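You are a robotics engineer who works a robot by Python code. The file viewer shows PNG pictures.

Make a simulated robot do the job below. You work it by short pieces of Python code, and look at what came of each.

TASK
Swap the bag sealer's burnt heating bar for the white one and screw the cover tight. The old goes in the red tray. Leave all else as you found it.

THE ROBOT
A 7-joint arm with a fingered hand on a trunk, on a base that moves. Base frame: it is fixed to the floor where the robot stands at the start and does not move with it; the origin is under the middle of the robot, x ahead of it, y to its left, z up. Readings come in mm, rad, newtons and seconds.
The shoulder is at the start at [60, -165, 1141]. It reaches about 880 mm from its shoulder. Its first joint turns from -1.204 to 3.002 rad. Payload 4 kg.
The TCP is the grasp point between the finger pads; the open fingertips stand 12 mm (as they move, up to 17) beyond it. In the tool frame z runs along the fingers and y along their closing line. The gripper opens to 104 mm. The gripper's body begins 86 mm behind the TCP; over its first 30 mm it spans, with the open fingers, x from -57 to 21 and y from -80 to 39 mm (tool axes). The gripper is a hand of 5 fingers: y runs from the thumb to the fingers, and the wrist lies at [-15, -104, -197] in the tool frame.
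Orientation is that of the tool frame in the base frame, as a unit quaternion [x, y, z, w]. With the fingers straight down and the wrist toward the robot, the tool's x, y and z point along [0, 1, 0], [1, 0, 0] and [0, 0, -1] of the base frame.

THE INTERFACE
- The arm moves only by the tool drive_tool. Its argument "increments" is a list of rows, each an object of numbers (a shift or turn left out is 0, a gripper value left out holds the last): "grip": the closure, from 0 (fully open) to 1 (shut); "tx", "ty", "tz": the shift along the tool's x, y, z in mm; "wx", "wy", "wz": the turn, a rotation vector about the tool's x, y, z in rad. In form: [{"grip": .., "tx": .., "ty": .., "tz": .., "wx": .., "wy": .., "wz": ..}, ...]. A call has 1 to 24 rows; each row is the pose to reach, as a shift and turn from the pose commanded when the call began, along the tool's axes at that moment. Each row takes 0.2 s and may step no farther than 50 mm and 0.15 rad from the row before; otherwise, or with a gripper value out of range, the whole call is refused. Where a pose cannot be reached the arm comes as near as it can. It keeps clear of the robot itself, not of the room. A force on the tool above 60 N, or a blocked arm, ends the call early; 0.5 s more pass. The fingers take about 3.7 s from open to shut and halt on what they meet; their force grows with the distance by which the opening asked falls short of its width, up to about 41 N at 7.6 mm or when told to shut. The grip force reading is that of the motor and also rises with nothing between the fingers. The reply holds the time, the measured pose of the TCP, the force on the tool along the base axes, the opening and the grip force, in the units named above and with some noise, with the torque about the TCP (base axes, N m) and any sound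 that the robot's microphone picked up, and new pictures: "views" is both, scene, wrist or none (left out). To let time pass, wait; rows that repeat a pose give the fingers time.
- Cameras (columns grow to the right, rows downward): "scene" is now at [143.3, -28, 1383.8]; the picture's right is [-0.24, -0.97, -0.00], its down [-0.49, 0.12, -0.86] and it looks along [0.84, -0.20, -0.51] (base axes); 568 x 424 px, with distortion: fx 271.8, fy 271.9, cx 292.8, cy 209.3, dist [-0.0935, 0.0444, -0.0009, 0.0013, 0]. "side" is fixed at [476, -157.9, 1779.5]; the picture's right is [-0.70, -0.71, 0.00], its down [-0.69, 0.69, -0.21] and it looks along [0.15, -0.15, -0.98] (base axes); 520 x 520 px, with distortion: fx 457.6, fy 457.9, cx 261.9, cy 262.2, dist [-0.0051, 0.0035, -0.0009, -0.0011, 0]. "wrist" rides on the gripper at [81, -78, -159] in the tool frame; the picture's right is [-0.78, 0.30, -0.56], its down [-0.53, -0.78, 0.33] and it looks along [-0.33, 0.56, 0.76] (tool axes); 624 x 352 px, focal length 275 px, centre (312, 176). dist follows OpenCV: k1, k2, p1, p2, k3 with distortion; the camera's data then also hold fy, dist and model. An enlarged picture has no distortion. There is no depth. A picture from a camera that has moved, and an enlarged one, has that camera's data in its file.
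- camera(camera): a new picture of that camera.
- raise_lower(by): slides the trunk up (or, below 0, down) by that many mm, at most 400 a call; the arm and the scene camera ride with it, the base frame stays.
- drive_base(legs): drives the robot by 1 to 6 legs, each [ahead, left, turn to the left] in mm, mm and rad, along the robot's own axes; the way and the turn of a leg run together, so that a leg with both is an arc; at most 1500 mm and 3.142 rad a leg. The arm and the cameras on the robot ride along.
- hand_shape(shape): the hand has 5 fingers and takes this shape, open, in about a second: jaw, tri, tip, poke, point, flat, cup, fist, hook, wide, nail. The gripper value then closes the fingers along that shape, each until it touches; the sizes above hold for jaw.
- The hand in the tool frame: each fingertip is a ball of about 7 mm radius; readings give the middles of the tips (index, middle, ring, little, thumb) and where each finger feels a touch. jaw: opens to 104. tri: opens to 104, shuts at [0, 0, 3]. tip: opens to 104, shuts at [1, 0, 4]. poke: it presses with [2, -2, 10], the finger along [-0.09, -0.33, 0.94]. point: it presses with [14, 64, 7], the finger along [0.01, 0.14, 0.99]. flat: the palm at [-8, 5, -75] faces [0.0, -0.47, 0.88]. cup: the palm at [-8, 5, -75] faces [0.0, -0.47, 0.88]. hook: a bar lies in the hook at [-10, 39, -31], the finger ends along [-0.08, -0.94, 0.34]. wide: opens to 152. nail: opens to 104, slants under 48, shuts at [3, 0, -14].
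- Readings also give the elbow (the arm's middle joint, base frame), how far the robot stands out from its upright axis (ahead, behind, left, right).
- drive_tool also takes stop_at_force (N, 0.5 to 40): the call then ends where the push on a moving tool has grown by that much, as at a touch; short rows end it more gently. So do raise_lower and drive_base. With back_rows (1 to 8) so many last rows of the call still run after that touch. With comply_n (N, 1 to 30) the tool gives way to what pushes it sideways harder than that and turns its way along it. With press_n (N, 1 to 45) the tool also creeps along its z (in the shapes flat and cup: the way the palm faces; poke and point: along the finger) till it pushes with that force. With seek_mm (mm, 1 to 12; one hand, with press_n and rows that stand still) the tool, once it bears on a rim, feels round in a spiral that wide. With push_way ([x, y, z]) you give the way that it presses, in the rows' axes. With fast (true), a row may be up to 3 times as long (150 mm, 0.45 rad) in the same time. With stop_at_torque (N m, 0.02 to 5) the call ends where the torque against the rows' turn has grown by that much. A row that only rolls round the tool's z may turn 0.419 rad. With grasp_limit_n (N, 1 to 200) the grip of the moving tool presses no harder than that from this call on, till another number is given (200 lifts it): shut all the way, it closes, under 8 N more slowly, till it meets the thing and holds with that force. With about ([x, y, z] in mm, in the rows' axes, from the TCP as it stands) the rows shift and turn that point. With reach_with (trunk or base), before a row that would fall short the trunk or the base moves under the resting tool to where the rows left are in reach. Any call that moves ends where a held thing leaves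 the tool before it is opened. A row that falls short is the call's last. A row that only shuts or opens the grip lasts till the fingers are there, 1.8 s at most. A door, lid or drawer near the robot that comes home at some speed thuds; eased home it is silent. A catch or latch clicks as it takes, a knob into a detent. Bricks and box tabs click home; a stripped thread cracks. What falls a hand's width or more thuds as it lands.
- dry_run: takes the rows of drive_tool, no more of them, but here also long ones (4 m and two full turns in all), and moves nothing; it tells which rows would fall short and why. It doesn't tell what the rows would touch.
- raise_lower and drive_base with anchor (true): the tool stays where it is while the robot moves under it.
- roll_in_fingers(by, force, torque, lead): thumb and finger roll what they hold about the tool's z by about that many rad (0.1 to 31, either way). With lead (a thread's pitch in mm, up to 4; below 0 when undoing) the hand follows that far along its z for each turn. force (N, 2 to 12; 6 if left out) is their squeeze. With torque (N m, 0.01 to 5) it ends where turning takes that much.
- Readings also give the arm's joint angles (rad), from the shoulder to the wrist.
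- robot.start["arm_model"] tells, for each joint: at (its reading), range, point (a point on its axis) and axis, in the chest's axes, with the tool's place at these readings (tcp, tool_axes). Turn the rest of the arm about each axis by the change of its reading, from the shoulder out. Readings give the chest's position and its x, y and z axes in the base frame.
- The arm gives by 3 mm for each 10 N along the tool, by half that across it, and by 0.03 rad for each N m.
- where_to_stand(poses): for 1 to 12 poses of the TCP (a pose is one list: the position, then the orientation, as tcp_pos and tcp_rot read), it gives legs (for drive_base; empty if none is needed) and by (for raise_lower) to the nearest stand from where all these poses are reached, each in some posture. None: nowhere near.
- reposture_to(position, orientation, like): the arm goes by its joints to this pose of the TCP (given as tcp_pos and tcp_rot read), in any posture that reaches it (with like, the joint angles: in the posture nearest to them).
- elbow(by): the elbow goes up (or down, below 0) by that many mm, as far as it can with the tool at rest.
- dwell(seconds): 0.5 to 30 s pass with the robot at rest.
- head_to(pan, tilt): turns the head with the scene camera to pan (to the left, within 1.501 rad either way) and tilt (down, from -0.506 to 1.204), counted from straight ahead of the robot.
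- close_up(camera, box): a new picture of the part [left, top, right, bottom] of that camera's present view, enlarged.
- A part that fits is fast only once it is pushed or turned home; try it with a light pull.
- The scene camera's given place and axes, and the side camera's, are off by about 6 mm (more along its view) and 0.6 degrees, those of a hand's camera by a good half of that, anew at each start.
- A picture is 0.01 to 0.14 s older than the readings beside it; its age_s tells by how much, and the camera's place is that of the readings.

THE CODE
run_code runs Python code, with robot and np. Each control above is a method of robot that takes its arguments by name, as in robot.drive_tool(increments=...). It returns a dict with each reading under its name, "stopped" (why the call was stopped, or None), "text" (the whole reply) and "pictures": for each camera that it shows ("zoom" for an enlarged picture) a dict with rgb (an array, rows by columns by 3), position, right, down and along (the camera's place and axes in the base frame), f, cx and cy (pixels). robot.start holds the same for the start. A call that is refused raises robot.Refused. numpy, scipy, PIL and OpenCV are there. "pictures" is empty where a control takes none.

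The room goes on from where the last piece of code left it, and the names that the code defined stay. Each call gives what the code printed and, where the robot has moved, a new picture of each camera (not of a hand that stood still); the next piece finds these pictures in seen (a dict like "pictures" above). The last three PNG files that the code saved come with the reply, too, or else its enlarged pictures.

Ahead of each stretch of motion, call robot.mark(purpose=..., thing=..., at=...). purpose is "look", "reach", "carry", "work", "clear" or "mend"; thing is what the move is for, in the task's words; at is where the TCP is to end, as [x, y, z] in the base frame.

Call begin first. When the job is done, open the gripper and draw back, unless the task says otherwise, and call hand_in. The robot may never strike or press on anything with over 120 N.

Request:
begin()

```text
The code runs in /workdir/runs/start0.
time: 0.0
tcp_pos: [303.9, -425.0, 1053.6]
tcp_rot: [0.707, 0.707, 0.001, -0.001]
wrist_force: [1.0, -0.4, -0.3]
wrist_torque: [0.0, -0.03, -0.05]
grip_width: 103.8
grip_force: 0.1
shape: jaw
fingertips: [[6.5, 57.4, 2.8], [-10.8, 59.3, 4.1], [-27.5, 59.6, 0.3], [-43.0, 56.3, -18.8], [-0.2, -59.3, 2.3]]
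joint angles: [-0.325, 1.042, 1.229, 2.241, 1.45, -1.895, 0.171]
elbow: [15.5, -466.9, 989.8]
trunk travel left (down, up): [-636.0, 274.0]
robot x, y, heading: [1.8, -1.1, -0.002]
stands out: [379.0, 240.0, 240.0, 538.0]
chest position: [0.1, -3.5, 1139.9]
chest axes: [[1.0, 0.0, -0.0005], [0.0, 1.0, 0.0039], [0.0005, -0.0039, 1.0]]
head pan, tilt: [-0.239, 0.529]
at 0 s; pictures: scene, wrist, side
```

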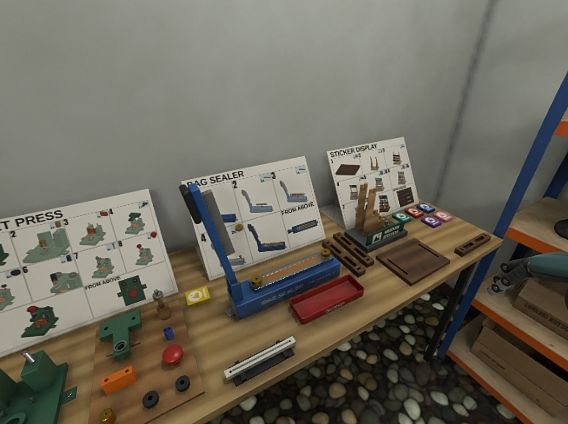

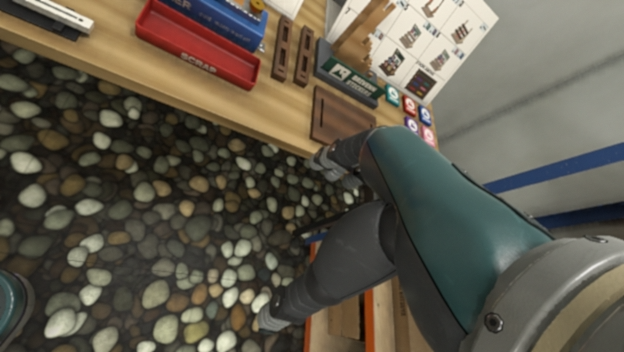

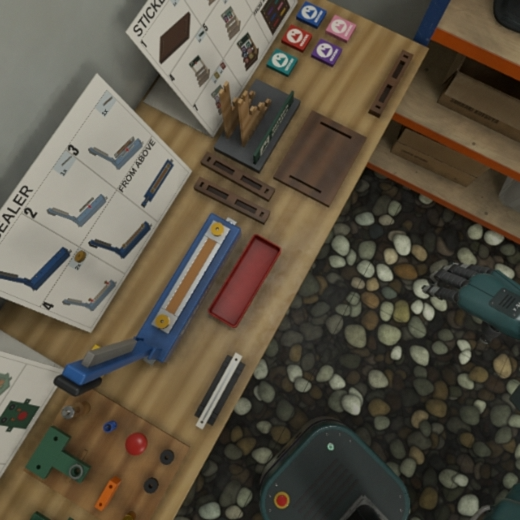

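```python
from PIL import Image
import json
def save(p,name):
    Image.fromarray(p['rgb'] if isinstance(p,dict) else p).save(name)
print(robot.start.keys())
print(robot.start['arm_model'])
for k,v in robot.start['pictures'].items():
    print(k,{a:b for a,b in v.items() if a!='rgb'})
r=robot.close_up(camera='scene',box=[170,145,340,285]); save(r['pictures']['zoom'],'a.png'); print(r['text']); print({a:b for a,b in r['pictures']['zoom'].items() if a!='rgb'}, r['pictures']['zoom']['rgb'].shape)
r=robot.close_up(camera='side',box=[0,120,210,330]); save(r['pictures']['zoom'],'b.png')
r=robot.close_up(camera='side',box=[110,200,280,370]); save(r['pictures']['zoom'],'c.png')
```

```text
dict_keys(['stopped', 'text', 'time', 'tcp_pos', 'tcp_rot', 'wrist_force', 'wrist_torque', 'grip_width', 'grip_force', 'shape', 'fingertips', 'joint angles', 'elbow', 'trunk travel left (down, up)', 'robot x, y, heading', 'stands out', 'chest position', 'chest axes', 'head pan, tilt', 'pictures', 'arm_model'])
{'at': [-0.32533, 1.04109, 1.22784, 2.24118, 1.45107, -1.89595, 0.17069], 'range': [[-1.15192, 2.96706], [-0.40143, 2.56563], [-2.56563, 2.56563], [0.03491, 2.51327], [-2.86234, 2.86234], [-2.00713, 2.00713], [-3.00197, 3.00197]], 'point': [[59.4, -90.5, 0.3], [59.4, -160.5, 0.6], [43.0, -248.7, -47.9], [16.2, -464.0, -147.8], [77.5, -466.4, -63.4], [197.8, -430.2, 114.2], [230.9, -430.5, 70.3]], 'axis': [[0.0, -1.0, 0.0039], [-0.9477, 0.0013, 0.3192], [-0.1613, -0.8648, -0.4754], [-0.7999, -0.1676, 0.5762], [0.5531, 0.1665, 0.8163], [0.1356, -0.9848, 0.109], [0.6021, -0.0054, -0.7984]], 'slides': [False, False, False, False, False, False, False], 'tcp': [302.3, -416.5, -83.1], 'tool_axes': [[0.0, 1.0, -0.0068], [1.0, 0.0, 0.0004], [0.0004, -0.0068, -1.0]]}
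scene {'position': array([ 143.3,  -28. , 1383.8]), 'right': array([-0.2373, -0.9714, -0.0037]), 'down': array([-0.4906,  0.1231, -0.8626]), 'along': array([ 0.8384, -0.2029, -0.5058]), 'f': 271.8, 'cx': 292.8, 'cy': 209.3, 'fy': 271.9, 'dist': array([-0.0935,  0.0444, -0.0009,  0.0013,  0.    ]), 'model': 'radial', 'age_s': 0.051}
wrist {'position': array([ 225.5, -343.1, 1212. ]), 'right': array([ 0.2969, -0.7767,  0.5556]), 'down': array([-0.7772, -0.5345, -0.3319]), 'along': array([ 0.5548, -0.3333, -0.7623]), 'f': 275.2, 'cx': 312.0, 'cy': 176.0, 'age_s': 0.025}
side {'position': array([ 476. , -157.9, 1779.5]), 'right': array([-0.7046, -0.7096,  0.    ]), 'down': array([-0.6941,  0.6892, -0.2078]), 'along': array([ 0.1475, -0.1464, -0.9782]), 'f': 457.6, 'cx': 261.9, 'cy': 262.2, 'fy': 457.9, 'dist': array([-0.0051,  0.0035, -0.0009, -0.0011,  0.    ]), 'model': 'radial', 'age_s': 0.11}
2.94 times; it has an f, cx and cy of its own
{'position': array([ 143.3,  -28. , 1383.8]), 'right': array([-0.2373, -0.9714, -0.0037]), 'down': array([-0.4906,  0.1231, -0.8626]), 'along': array([ 0.8384, -0.2029, -0.5058]), 'f': 798.4, 'cx': 399.2, 'cy': 193.0, 'age_s': 0.051} (421, 568, 3)
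at 0 s; pictures: a.png, b.png, c.png
```

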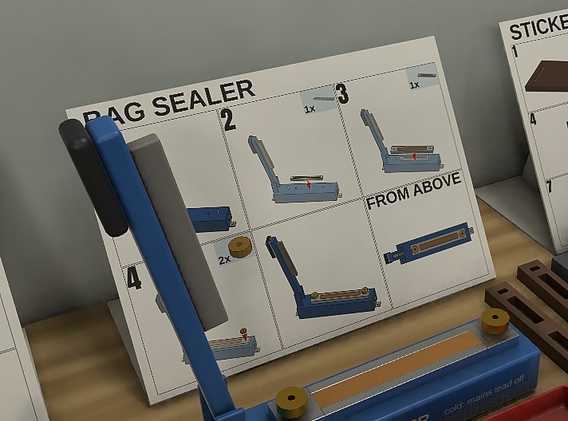

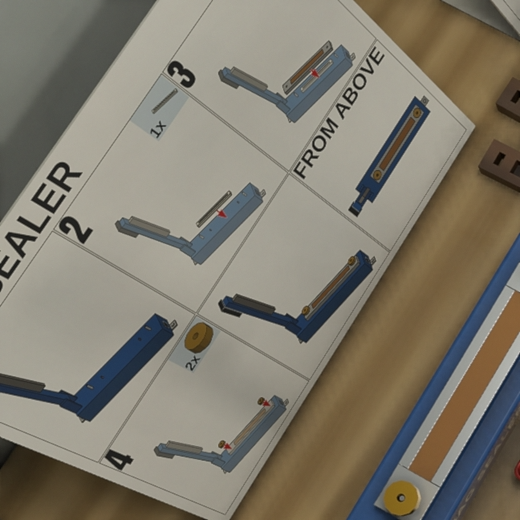

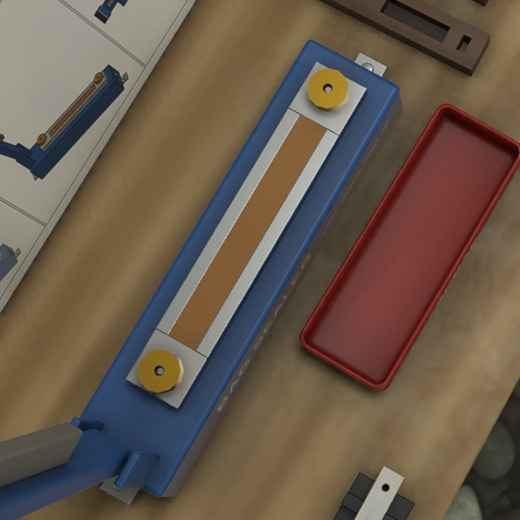

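```python
def zoom(cam,box,name=None,scale=1):
    r=robot.close_up(camera=cam,box=[float(b) for b in box]); p=r['pictures']['zoom']
    if name:
        im=Image.fromarray(p['rgb'])
        if scale!=1: im=im.resize((int(im.width*scale),int(im.height*scale)),Image.BICUBIC)
        im.save(name)
    return p
zoom('side',[40,175,120,255],'a.png',1.6)
zoom('side',[80,110,160,190],'b.png',1.6)
zoom('side',[0,225,85,310],'c.png',1.6);
```

```text
at 0 s; pictures: a.png, b.png, c.png
```

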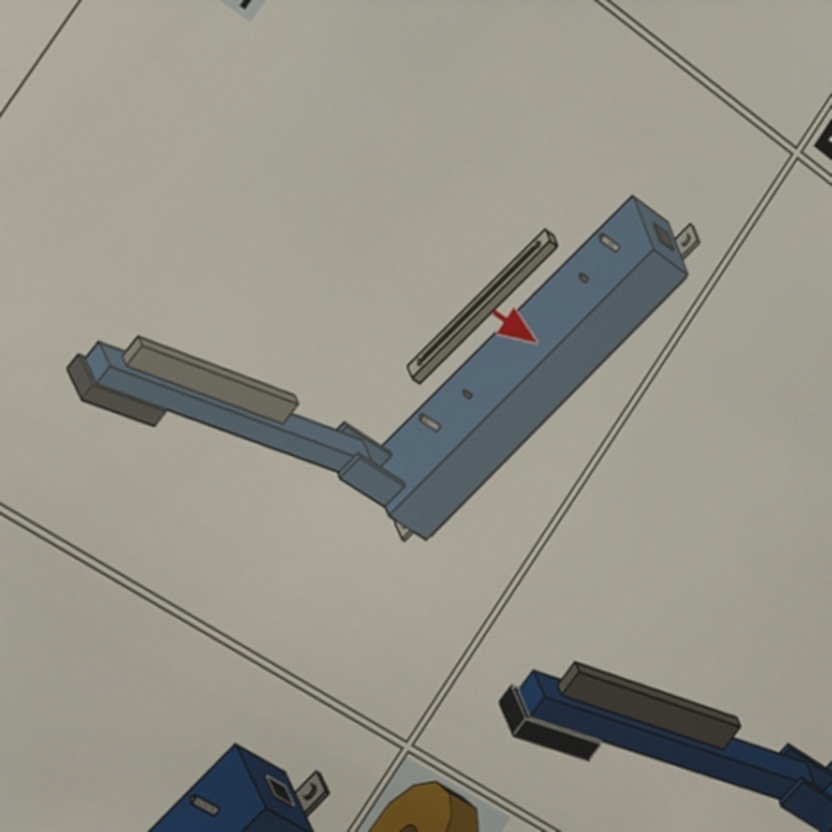

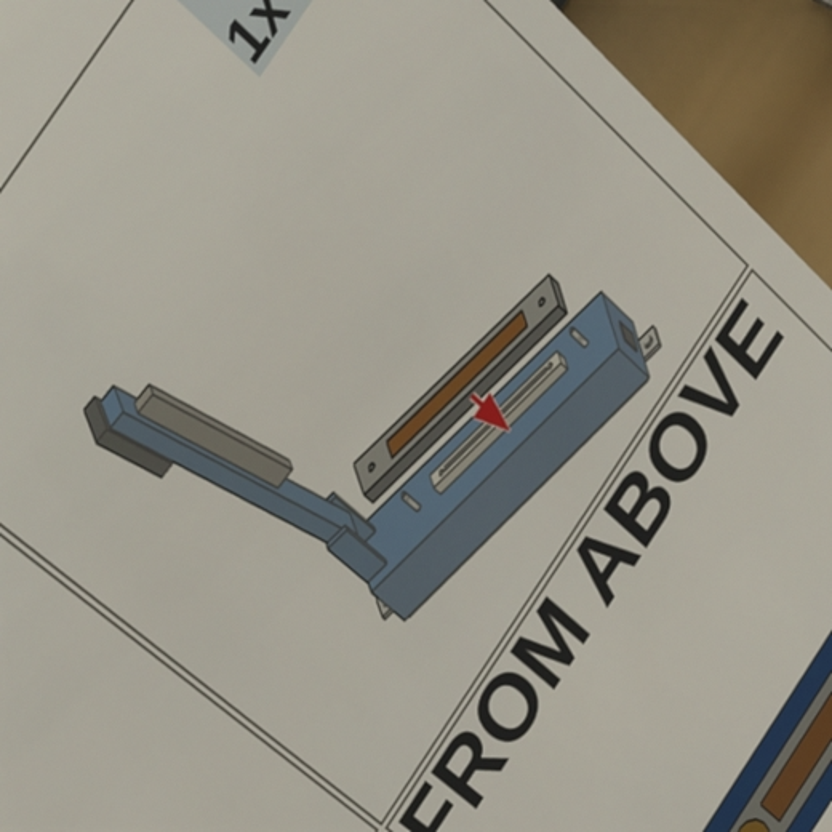

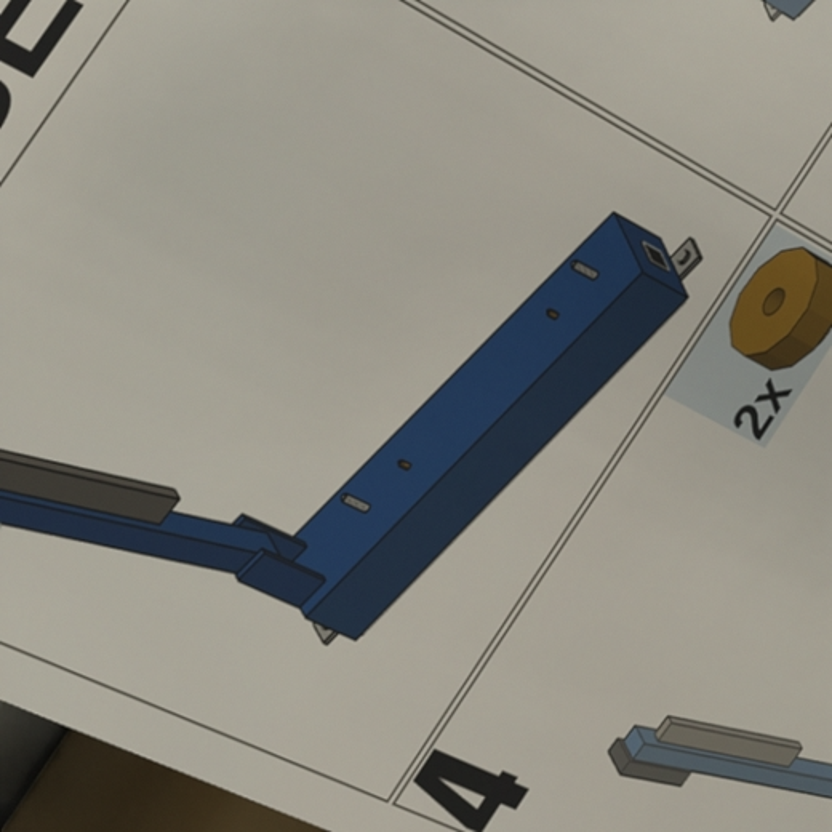

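```python
zs1=zoom('scene',[220,235,350,330],'a.png',2)
zs2=zoom('scene',[210,320,310,395],'b.png',2)
zd2=zoom('side',[175,345,265,435],'c.png',2);
```

```text
at 0 s; pictures: a.png, b.png, c.png
```

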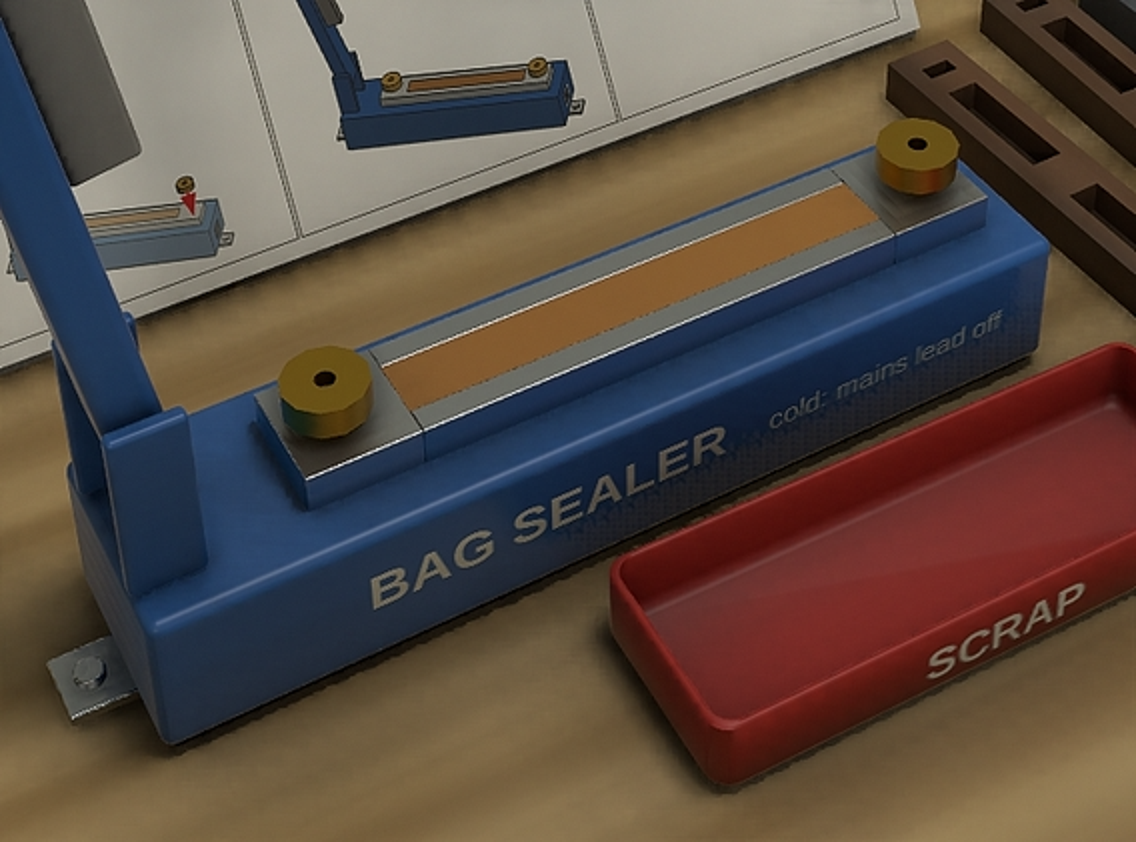

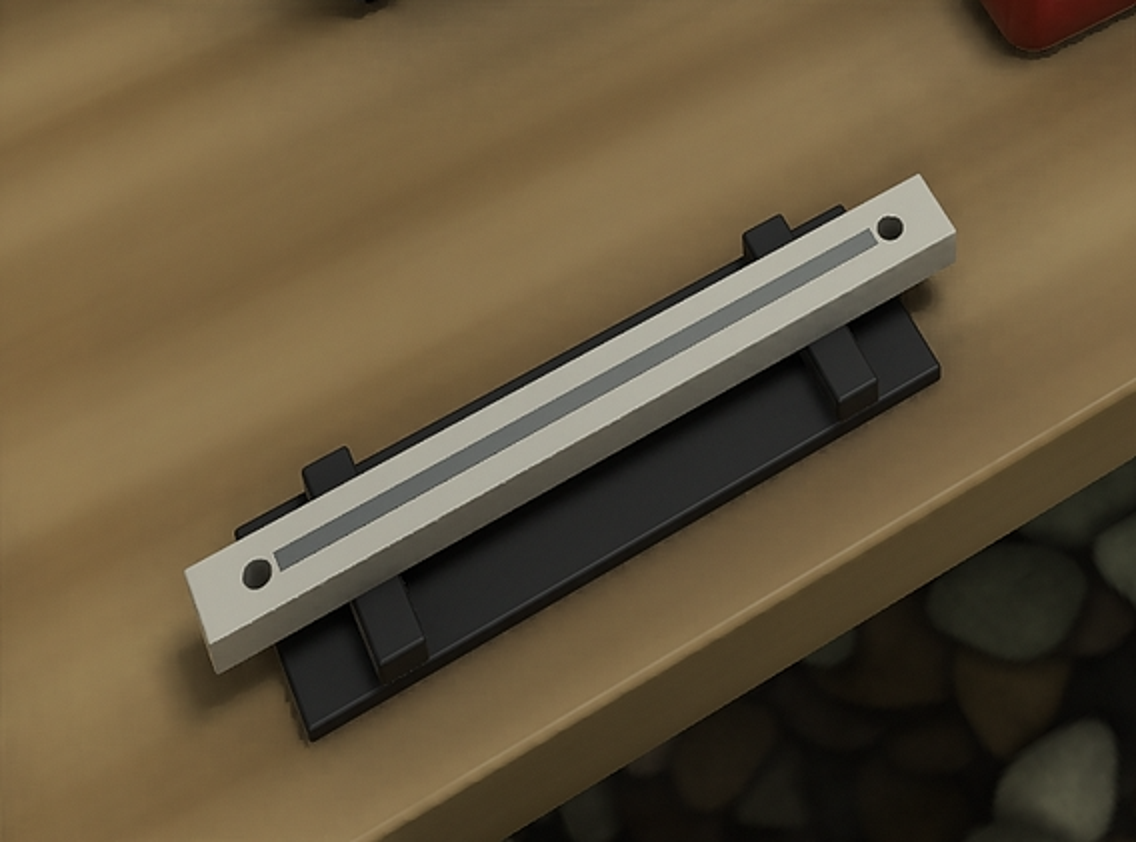

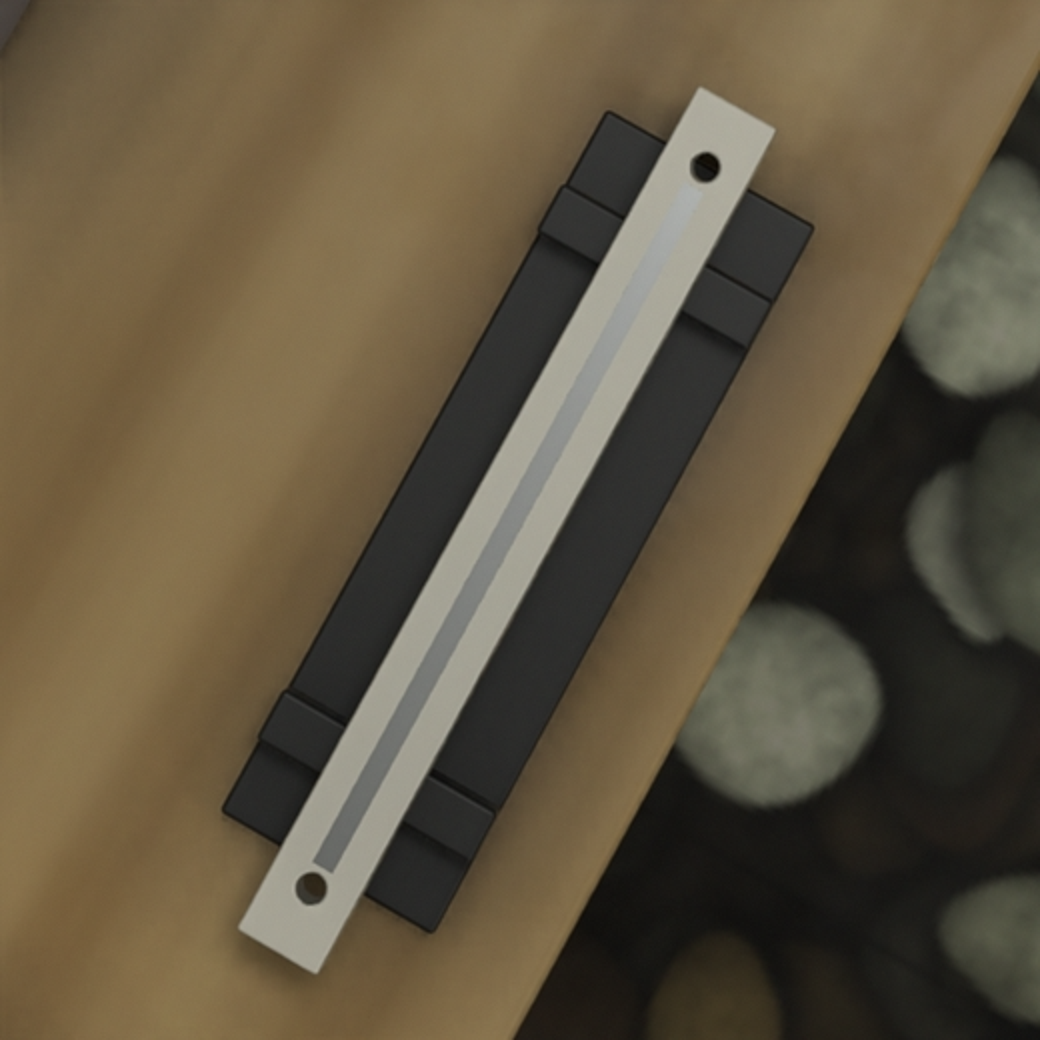

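```python
import cv2
from scipy.spatial.transform import Rotation as Rot
np.set_printoptions(precision=3,suppress=True,linewidth=160)
def ray(p,u,v):
    fy=p.get('fy',p['f'])
    if p.get('dist') is not None:
        K=np.array([[p['f'],0,p['cx']],[0,fy,p['cy']],[0,0,1]])
        x,y=cv2.undistortPoints(np.array([[[u,v]]],float),K,np.array(p['dist'],float))[0,0]
    else: x,y=(u-p['cx'])/p['f'],(v-p['cy'])/fy
    d=x*np.array(p['right'])+y*np.array(p['down'])+np.array(p['along'])
    return np.array(p['position'],float),d/np.linalg.norm(d)
def proj(p,X):
    X=np.atleast_2d(np.array(X,float))-p['position']
    c=np.stack([X@p['right'],X@p['down'],X@p['along']],1)
    fy=p.get('fy',p['f'])
    K=np.array([[p['f'],0,p['cx']],[0,fy,p['cy']],[0,0,1]])
    d=np.array(p['dist'],float) if p.get('dist') is not None else np.zeros(5)
    return cv2.projectPoints(c,np.zeros(3),np.zeros(3),K,d)[0][:,0]
def tri(*rays):
    A=np.zeros((3,3));b=np.zeros(3)
    for o,d in rays:
        M=np.eye(3)-np.outer(d,d);A+=M;b+=M@o
    X=np.linalg.solve(A,b)
    return X,[round(float(np.linalg.norm(np.cross(X-o,d))),2) for o,d in rays]
def onz(p,u,v,z):
    o,d=ray(p,u,v);return o+d*(z-o[2])/d[2]
for nm,a,b in [('holeR',(890,227),(705,167)),('holeL',(257,573),(311,888)),('c1',(919,174),(700,87)),('c2',(956,231),(775,130)),('c3',(185,571),(239,929)),('c4',(210,644),(317,973)),('rest',(310,733),(432,931)),('rest2',(940,366),(814,227))]:
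    print(nm,tri(ray(zs2,a[0]/2,a[1]/2),ray(zd2,b[0]/2,b[1]/2)))
zd1=zoom('side',[125,205,265,345],'a.png',2)
zs3=zoom('scene',[240,265,280,295],'b.png',2)
zs4=zoom('scene',[305,238,345,268],'c.png',2)
```

```text
holeR (array([ 515.482, -114.373,  801.339]), [5.3, 5.3])
holeL (array([474.543,  23.73 , 799.734]), [6.91, 6.91])
c1 (array([ 526.367, -123.652,  801.436]), [5.29, 5.29])
c2 (array([ 511.266, -128.212,  801.035]), [5.06, 5.06])
c3 (array([478.373,  37.592, 799.831]), [7.03, 7.03])
c4 (array([463.346,  33.051, 799.246]), [7.1, 7.1])
rest (array([453.782,  17.142, 776.948]), [6.73, 6.73])
rest2 (array([ 494.355, -120.426,  780.282]), [5.18, 5.18])
at 0 s; pictures: a.png, b.png, c.png
```

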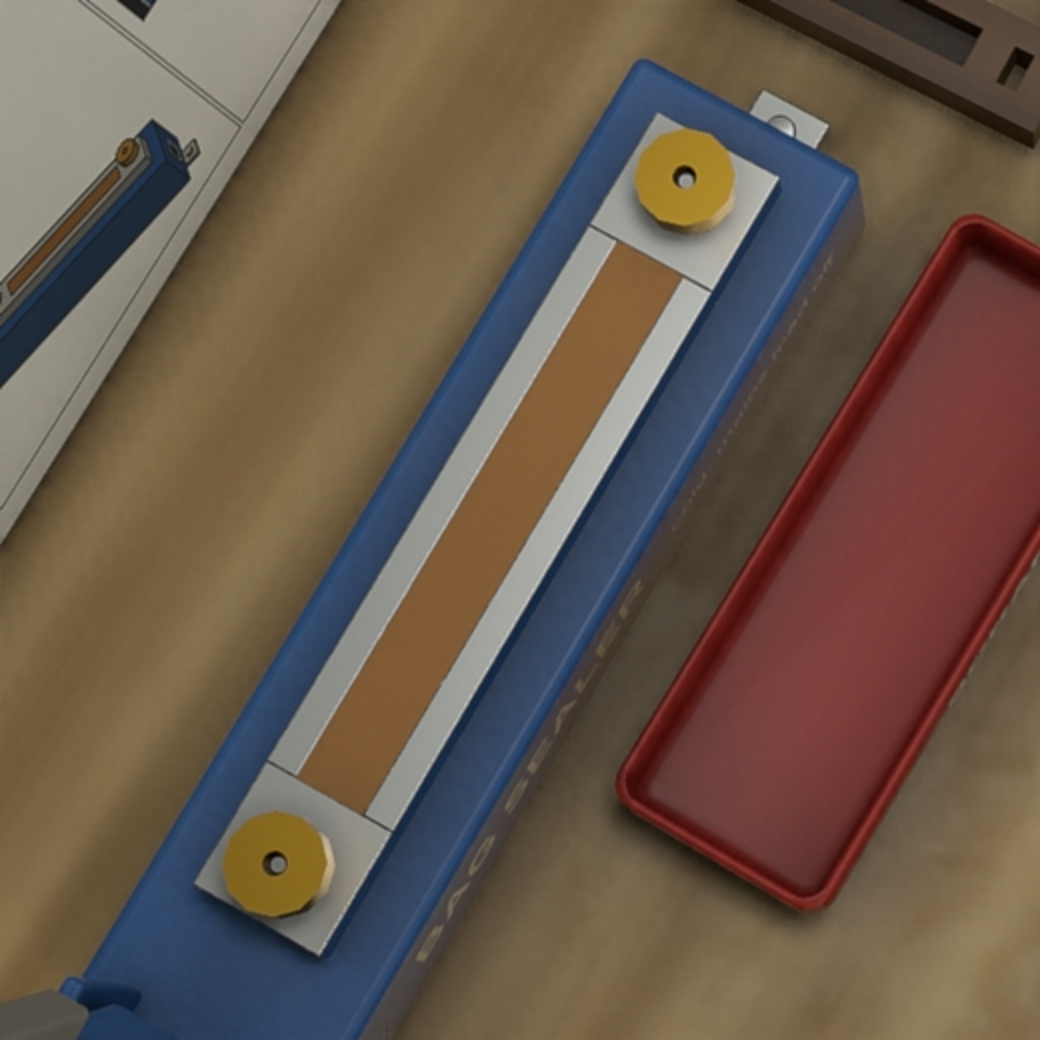

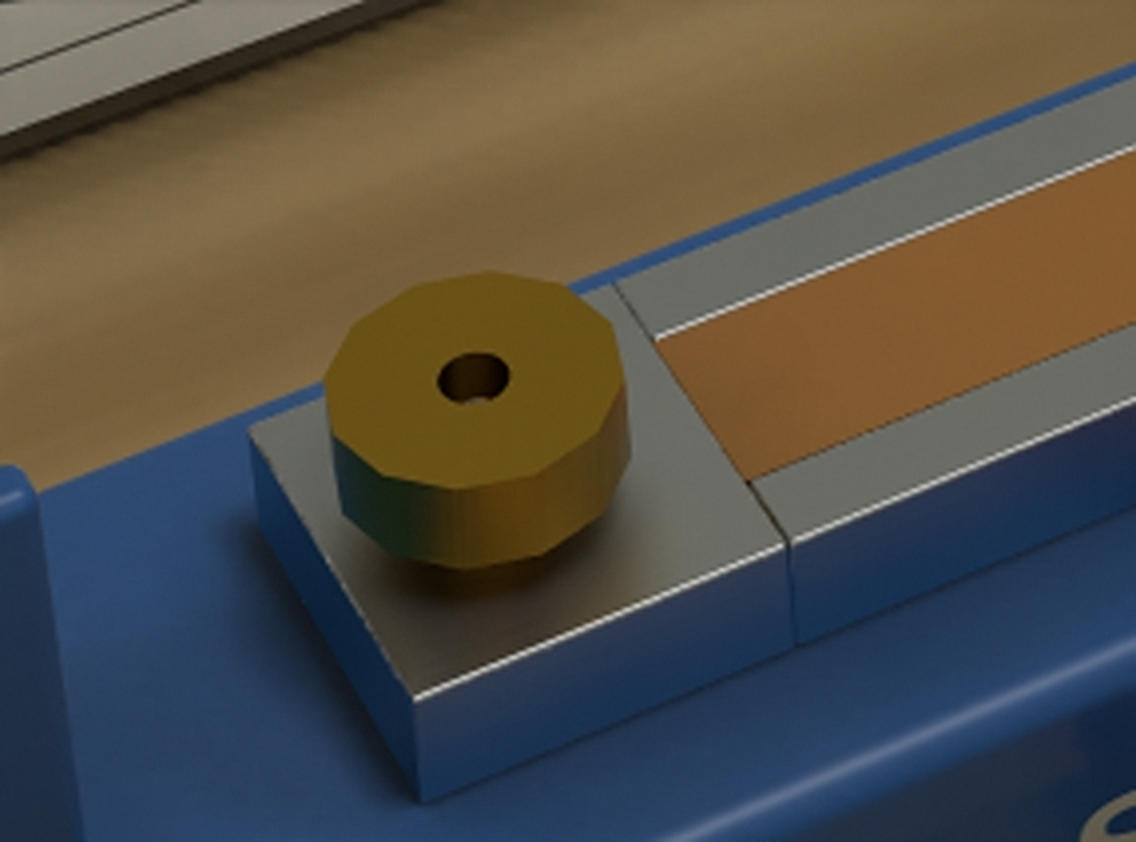

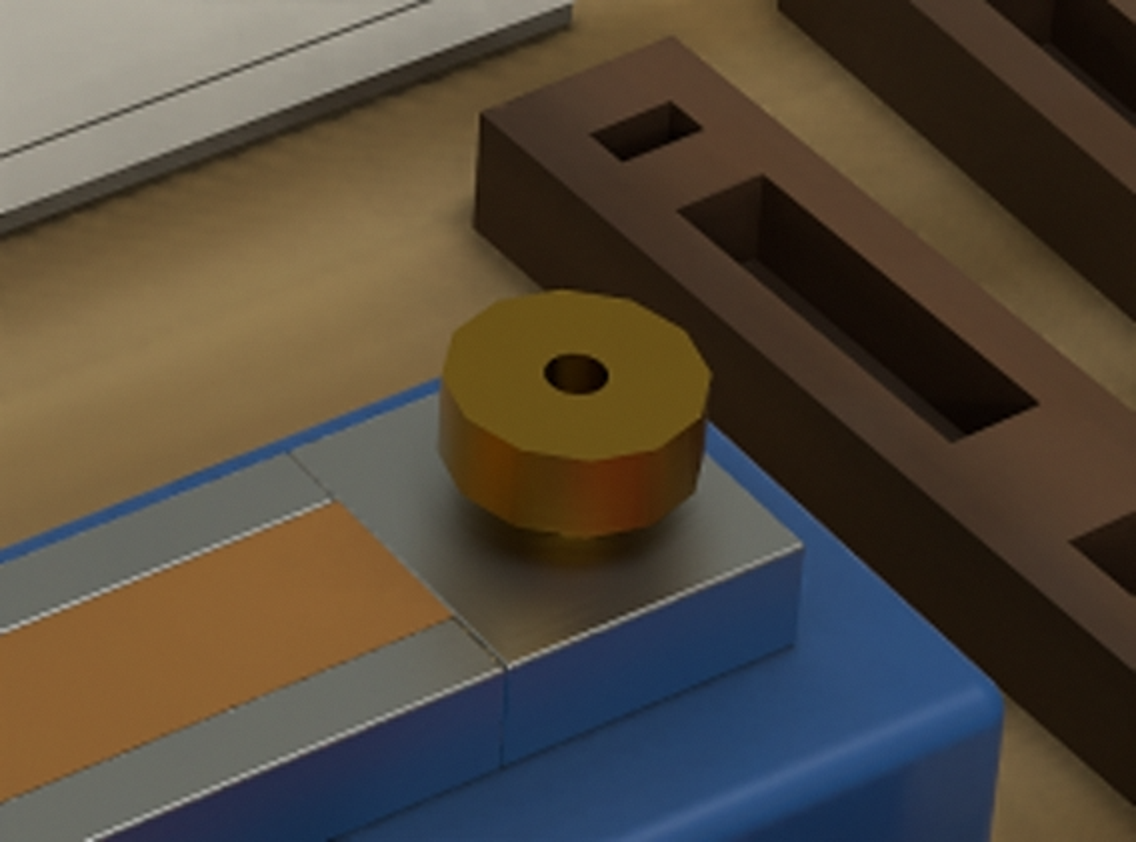

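```python
def h(u,v): return (u+0.5)/2-0.5,(v+0.5)/2-0.5
pts0={}
for nm,z,a,b in [('nutL',zs3,(473,377),(274,862)),('nutR',zs4,(576,373),(684,177)),
 ('covLfront',zs3,(415,697),(320,954)),('covLback',zs3,(248,429),(195,883)),('covRfront',zs4,(802,545),(779,178)),
 ('seamLf',zs3,(788,541),(391,829)),('seamLb',zs3,(614,283),(269,762)),('seamRf',zs4,(505,666),(711,290)),('seamRb',zs4,(288,451),(590,225)),
 ('bodyRfront',zs4,(1000,695),(858,178)),('trayLback',zs1,(614,568),(619,793)),('trayLfront',zs1,(718,730),(820,908)),('trayRback',zs1,(1115,345),(968,216))]:
    X,e=tri(ray(z,*h(*a)),ray(zd1,*h(*b))); pts0[nm]=X; print(nm,X,e)
print(np.linalg.norm(pts0['nutL']-pts0['nutR']), np.linalg.norm(pts0['covLfront']-pts0['covRfront']),np.linalg.norm(pts0['covLfront']-pts0['covLback']))
print('nut dia', np.linalg.norm(onz(zd1,*h(635,180),848)-onz(zd1,*h(734,174),848)))
S=robot.start['pictures']
zl1=zoom('scene',[165,170,265,325],'a.png',2)
zl2=zoom('side',[45,305,185,445],'b.png',2)
w0=robot.camera(camera='wrist')['pictures']['wrist']
zw=zoom('wrist',[0,0,320,120],'c.png',2)
```

```text
nutL [670.056 -62.992 867.589] [6.72, 6.72]
nutR [ 729.817 -273.364  870.654] [4.79, 4.79]
covLfront [646.306 -53.541 851.705] [6.82, 6.82]
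covLback [684.194 -42.016 852.046] [7.15, 7.15]
covRfront [ 715.156 -294.403  854.769] [4.7, 4.7]
seamLf [657.791 -90.366 851.291] [6.43, 6.43]
seamLb [694.234 -78.994 853.293] [6.64, 6.64]
seamRf [ 705.311 -258.011  854.042] [5.0, 5.0]
seamRb [ 742.728 -246.507  854.924] [5.26, 5.26]
bodyRfront [ 702.837 -312.904  840.484] [4.45, 4.45]
trayLback [ 627.639 -141.818  809.718] [5.34, 5.34]
trayLfront [ 564.549 -158.925  807.713] [6.35, 6.35]
trayRback [ 679.341 -331.904  810.376] [5.57, 5.57]
218.71752626923865 250.5273047887138 39.60327734855665
nut dia 28.176659956308537
at 0 s; pictures: a.png, b.png, c.png
```

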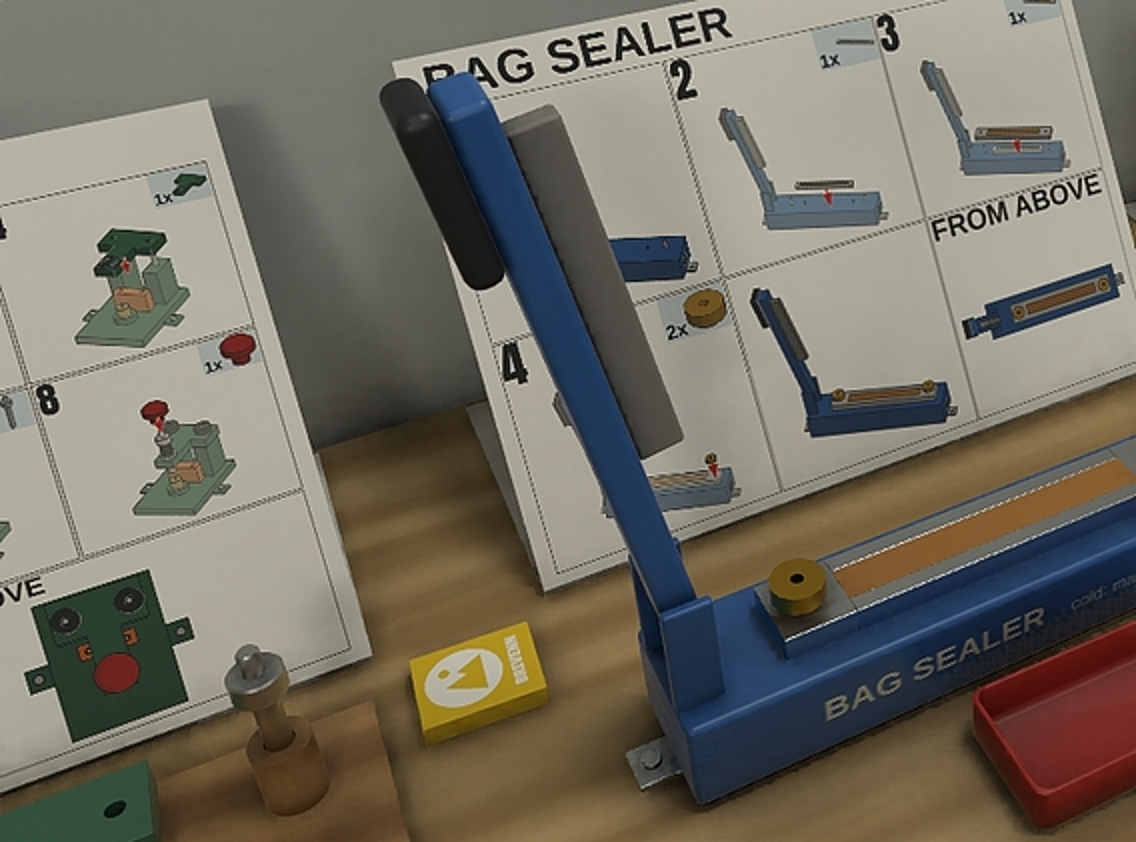

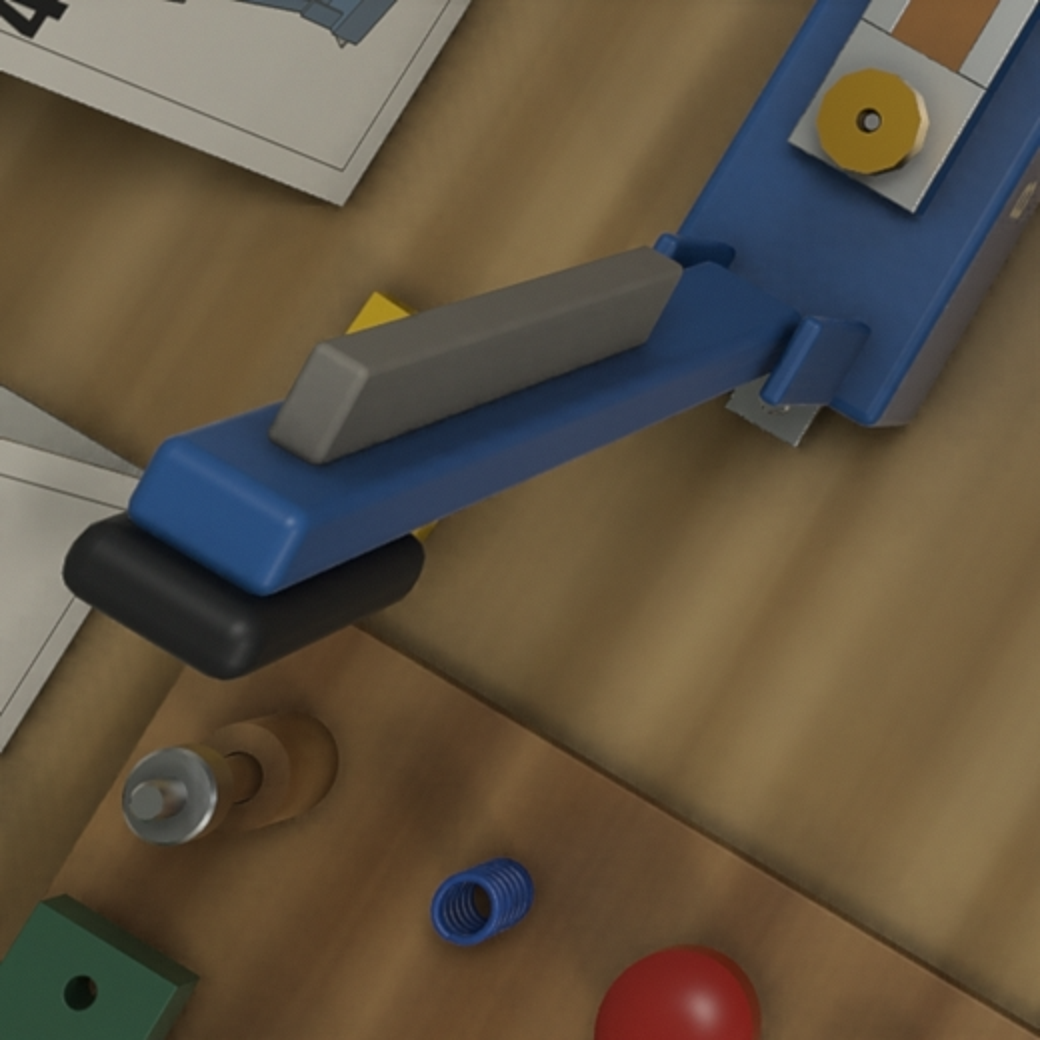

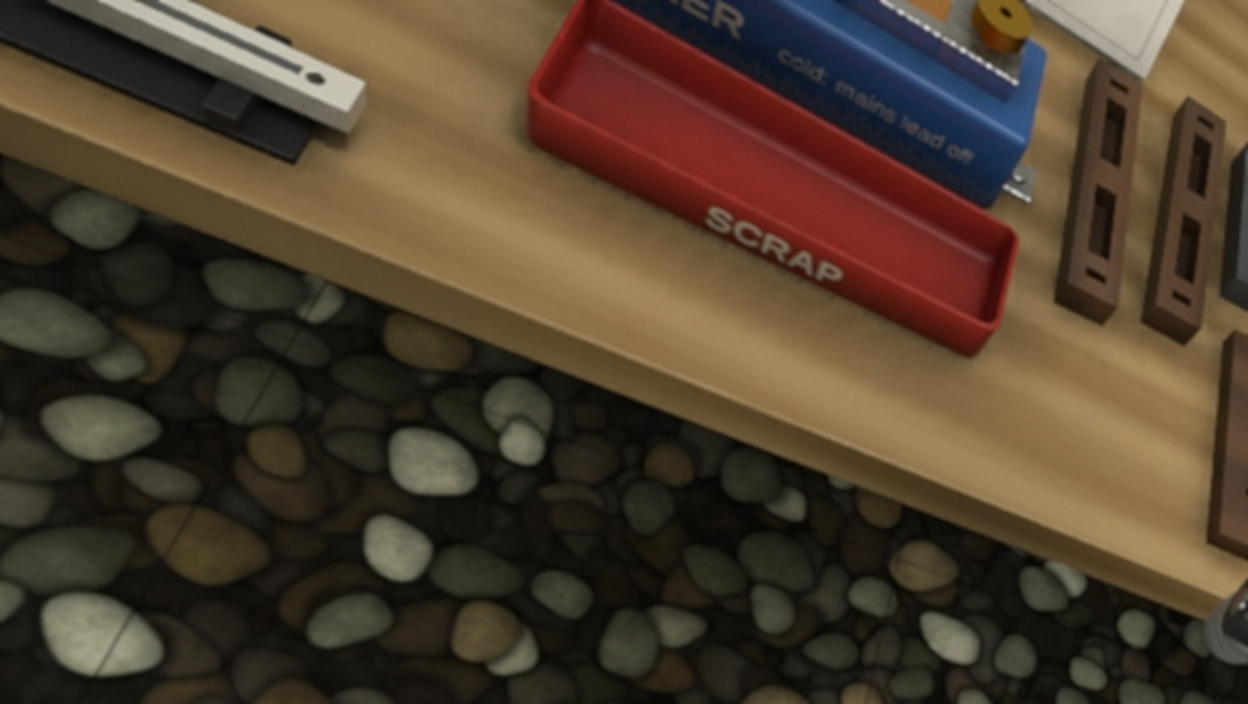

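```python
from scipy.optimize import least_squares
def meta(p): return {k:v for k,v in p.items() if k!='rgb'}
OBS=[]
def add(cam,p,nm,uv,s=2,sig=None):
    u,v=(uv[0]+0.5)/s-0.5,(uv[1]+0.5)/s-0.5
    OBS.append((cam,meta(p),nm,np.array([u,v]),sig))
for nm,a,b in [('holeR',(890,227),(705,167)),('holeL',(257,573),(311,888)),('c1',(919,174),(700,87)),('c2',(956,231),(775,130)),('c3',(185,571),(239,929)),('c4',(210,644),(317,973))]:
    add('scene',zs2,nm,a); add('side',zd2,nm,b)
for nm,z,a,b in [('nutL',zs3,(473,377),(274,862)),('nutR',zs4,(576,373),(684,177)),
 ('covLfront',zs3,(415,697),(320,954)),('covLback',zs3,(248,429),(195,883)),('covRfront',zs4,(802,545),(779,178)),
 ('seamLf',zs3,(788,541),(391,829)),('seamLb',zs3,(614,283),(269,762)),('seamRf',zs4,(505,666),(711,290)),('seamRb',zs4,(288,451),(590,225))]:
    add('scene',z,nm,a); add('side',zd1,nm,b)
add('scene',zl1,'boardBL',(546,592)); add('side',zl2,'boardBL',(343,205))
add('scene',zl1,'pintop',(246,653)); add('side',zl2,'pintop',(147,802))
add('scene',zl1,'yel',(527,622)); add('side',zl2,'yel',(375,293))
add('scene',zl1,'pad',(553,108),sig=3); add('side',zl2,'pad',(364,369),sig=3)
for nm,a in [('holeR',(315,78)),('c1',(365,83)),('c2',(346,113)),('nutR',(1005,12))]: add('wrist',zw,nm,a,sig=1.0)
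LEVEL=[['holeR','holeL','c1','c2','c3','c4'],['nutL','nutR'],['covLfront','covLback','covRfront','covRback','seamLf','seamLb','seamRf','seamRb']]
CAL={c:np.zeros(6) for c in ['scene','side','wrist']}
def corr(p,cam,c=None):
    c=CAL[cam] if c is None else c
    R=np.stack([p['right'],p['down'],p['along']],1)
    U,_,Vt=np.linalg.svd(R);R=U@Vt
    q=dict(p);R2=R@Rot.from_rotvec(c[3:]).as_matrix()
    q['position']=np.array(p['position'])+R@c[:3];q['right'],q['down'],q['along']=R2.T
    return q
FIX=[] # (name, direction, value, sigma)
def BA(verbose=True):
    global PT
    names=sorted({o[2] for o in OBS})
    names=[n for n in names if sum(o[2]==n for o in OBS)>1]
    obs=[o for o in OBS if o[2] in names]
    X0=[tri(*[ray(corr(o[1],o[0]),*o[3]) for o in obs if o[2]==n])[0] for n in names]
    cams=['scene','side','wrist']
    def res(x,det=False):
        C={c:x[6*i:6*i+6] for i,c in enumerate(cams)};P=dict(zip(names,x[18:].reshape(-1,3)));r=[];D=[]
        for cam,p,n,uv,sig in obs:
            e=proj(corr(p,cam,C[cam]),P[n])[0]-uv
            d=np.linalg.norm(P[n]-p['position'])
            s=np.hypot(sig or 0.6,p['f']*({'wrist':0.3,'scene':0.15,'side':0.08}[cam])/d)
            r+=list(e/s);D.append((cam,n,(e*d/p['f']).round(2)))
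        for c in cams:
            k=0.55 if c=='wrist' else 1
            r+=list(C[c]/(k*np.array([3.5,3.5,6,.0065,.0065,.0065])))
        for L in LEVEL:
            z=np.array([P[n][2] for n in L if n in P])
            if len(z)>1: r+=list((z-z.mean())/0.2)
        for n,dv,val,s in FIX:
            if n in P: r.append((P[n]@dv-val)/s)
        return D if det else np.array(r)
    x0=np.concatenate([CAL[c] for c in cams]+X0)
    sol=least_squares(res,x0,x_scale=np.concatenate([[1,1,1,.002,.002,.002]]*3+[np.ones(3*len(names))]))
    for i,c in enumerate(cams): CAL[c]=sol.x[6*i:6*i+6]
    PT=dict(zip(names,sol.x[18:].reshape(-1,3)))
    sd=np.sqrt(np.diag(np.linalg.inv(sol.jac.T@sol.jac)))
    if verbose:
        print('cost',sol.cost,len(sol.fun))
        for i,c in enumerate(cams): print(c,CAL[c][:3],np.degrees(CAL[c][3:]),'sd',sd[6*i:6*i+3],np.degrees(sd[6*i+3:6*i+6]))
        for i,n in enumerate(names): print(n,PT[n].round(1),sd[18+3*i:21+3*i].round(1))
        print([d for d in res(sol.x,True) if np.abs(d[2]).max()>0.6])
BA()
def frame():
    global O,U,N,YAW
    O=PT['nutL'].copy();O[2]=0
    U=PT['nutR']-PT['nutL'];U[2]=0;U/=np.linalg.norm(U);N=np.array([-U[1],U[0],0]);YAW=np.arctan2(N[1],N[0])
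frame(); print(U,N,np.degrees(YAW))
def W(a,b,z): return O+a*U+b*N+np.array([0,0,z])
def B(X): X=np.array(X,float)-O; return np.array([X@U,X@N,X[2]])
for n in PT: print(n,B(PT[n]).round(1))
def ortho(p,cam,z,a0,a1,b0,b1,s=2,grid=50):
    aa,bb=np.meshgrid(np.arange(a0,a1,1/s),np.arange(b1,b0,-1/s))
    X=O+aa[...,None]*U+bb[...,None]*N+np.array([0,0,z])
    uv=proj(corr(p,cam),X.reshape(-1,3)).reshape(aa.shape+(2,)).astype(np.float32)
    im=cv2.remap(np.ascontiguousarray(p['rgb']),uv[...,0],uv[...,1],cv2.INTER_CUBIC)
    if grid:
        ov=im.copy()
        for a in range(int(np.ceil(a0/grid)*grid),int(a1),grid):
            cv2.line(ov,(int((a-a0)*s),0),(int((a-a0)*s),im.shape[0]),(255,255,255),1)
        for b in range(int(np.ceil(b0/grid)*grid),int(b1),grid):
            cv2.line(ov,(0,int((b1-b)*s)),(im.shape[1],int((b1-b)*s)),(255,255,255),1)
        im=cv2.addWeighted(im,.7,ov,.3,0)
        for a in range(int(np.ceil(a0/grid)*grid),int(a1),grid): cv2.putText(im,str(a),(int((a-a0)*s)+2,12),0,.4,(255,255,0),1)
        for b in range(int(np.ceil(b0/grid)*grid),int(b1),grid): cv2.putText(im,str(b),(2,int((b1-b)*s)-2),0,.4,(255,255,0),1)
    return im
zm=zoom('side',[70,170,370,470])
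save(ortho(zm,'side',PT['boardBL'][2]-2,-250,380,-230,170),'a.png')
```

```text
cost 8.385054707002359 117
scene [2.586 1.105 7.947] [-0.025  0.018  0.047] sd [2.609 2.613 3.031] [0.197 0.188 0.161]
side [-2.856  4.745 -6.571] [-0.299 -0.06  -0.189] sd [2.839 2.88  4.506] [0.185 0.212 0.21 ]
wrist [0.871 0.207 0.264] [-0.076  0.061  0.105] sd [1.761 1.819 2.819] [0.188 0.181 0.178]
boardBL [765.8  72.1 799.5] [5.7 3.9 5.8]
c1 [ 518.5 -118.9  819.2] [3.7 2.5 5.4]
c2 [ 503.6 -123.3  819.2] [3.6 2.5 5.4]
c3 [471.4  37.9 819.2] [3.5 3.3 5.4]
c4 [456.6  33.4 819.2] [3.4 3.3 5.4]
covLback [675.6 -38.9 862.7] [4.7 3.  4.9]
covLfront [638.2 -50.4 862.8] [4.4 2.9 4.9]
covRfront [ 707.5 -287.4  862.8] [5.  2.5 5. ]
holeL [467.6  24.4 819.2] [3.4 3.2 5.4]
holeR [ 507.8 -109.8  819.2] [3.6 2.5 5.4]
nutL [661.7 -59.7 877.9] [4.6 2.9 4.8]
nutR [ 722.2 -266.9  877.9] [5.1 2.4 4.8]
pad [ 636.4    9.6 1150.2] [4.  3.2 4. ]
pintop [658.8 181.9 894.3] [4.6 4.5 4.7]
seamLb [686.2 -75.4 862.9] [4.8 2.8 4.9]
seamLf [649.2 -86.5 862.7] [4.5 2.7 4.9]
seamRb [ 734.8 -240.3  862.8] [5.2 2.5 5. ]
seamRf [ 697.3 -251.4  862.8] [4.9 2.4 5. ]
yel [738.5  80.1 806.3] [5.5 3.9 5.7]
[('scene', 'pad', array([2.36, 0.29])), ('wrist', 'c2', array([ 0.17, -0.61]))]
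[ 0.28 -0.96  0.  ] [0.96 0.28 0.  ] 16.258469302067475
boardBL [-97.4 136.8 799.5]
c1 [  16.8 -154.1  819.2]
c2 [  16.8 -169.6  819.2]
c3 [-147.  -155.4  819.2]
c4 [-146.7 -170.9  819.2]
covLback [-16.   19.1 862.7]
covLfront [-15.5 -20.  862.8]
covRfront [231.5 -19.9 862.8]
holeL [-135.1 -162.8  819.2]
holeR [   5.1 -161.8  819.2]
nutL [  0.    0.  877.9]
nutR [215.9  -0.  877.9]
pad [ -73.6   -4.9 1150.2]
pintop [-232.7   64.8  894.3]
seamLb [ 21.9  19.1 862.9]
seamLf [ 22.2 -19.6 862.7]
seamRb [193.9  19.5 862.8]
seamRf [194.1 -19.5 862.8]
yel [-112.7  112.8  806.3]
at 0 s; pictures: a.png
```

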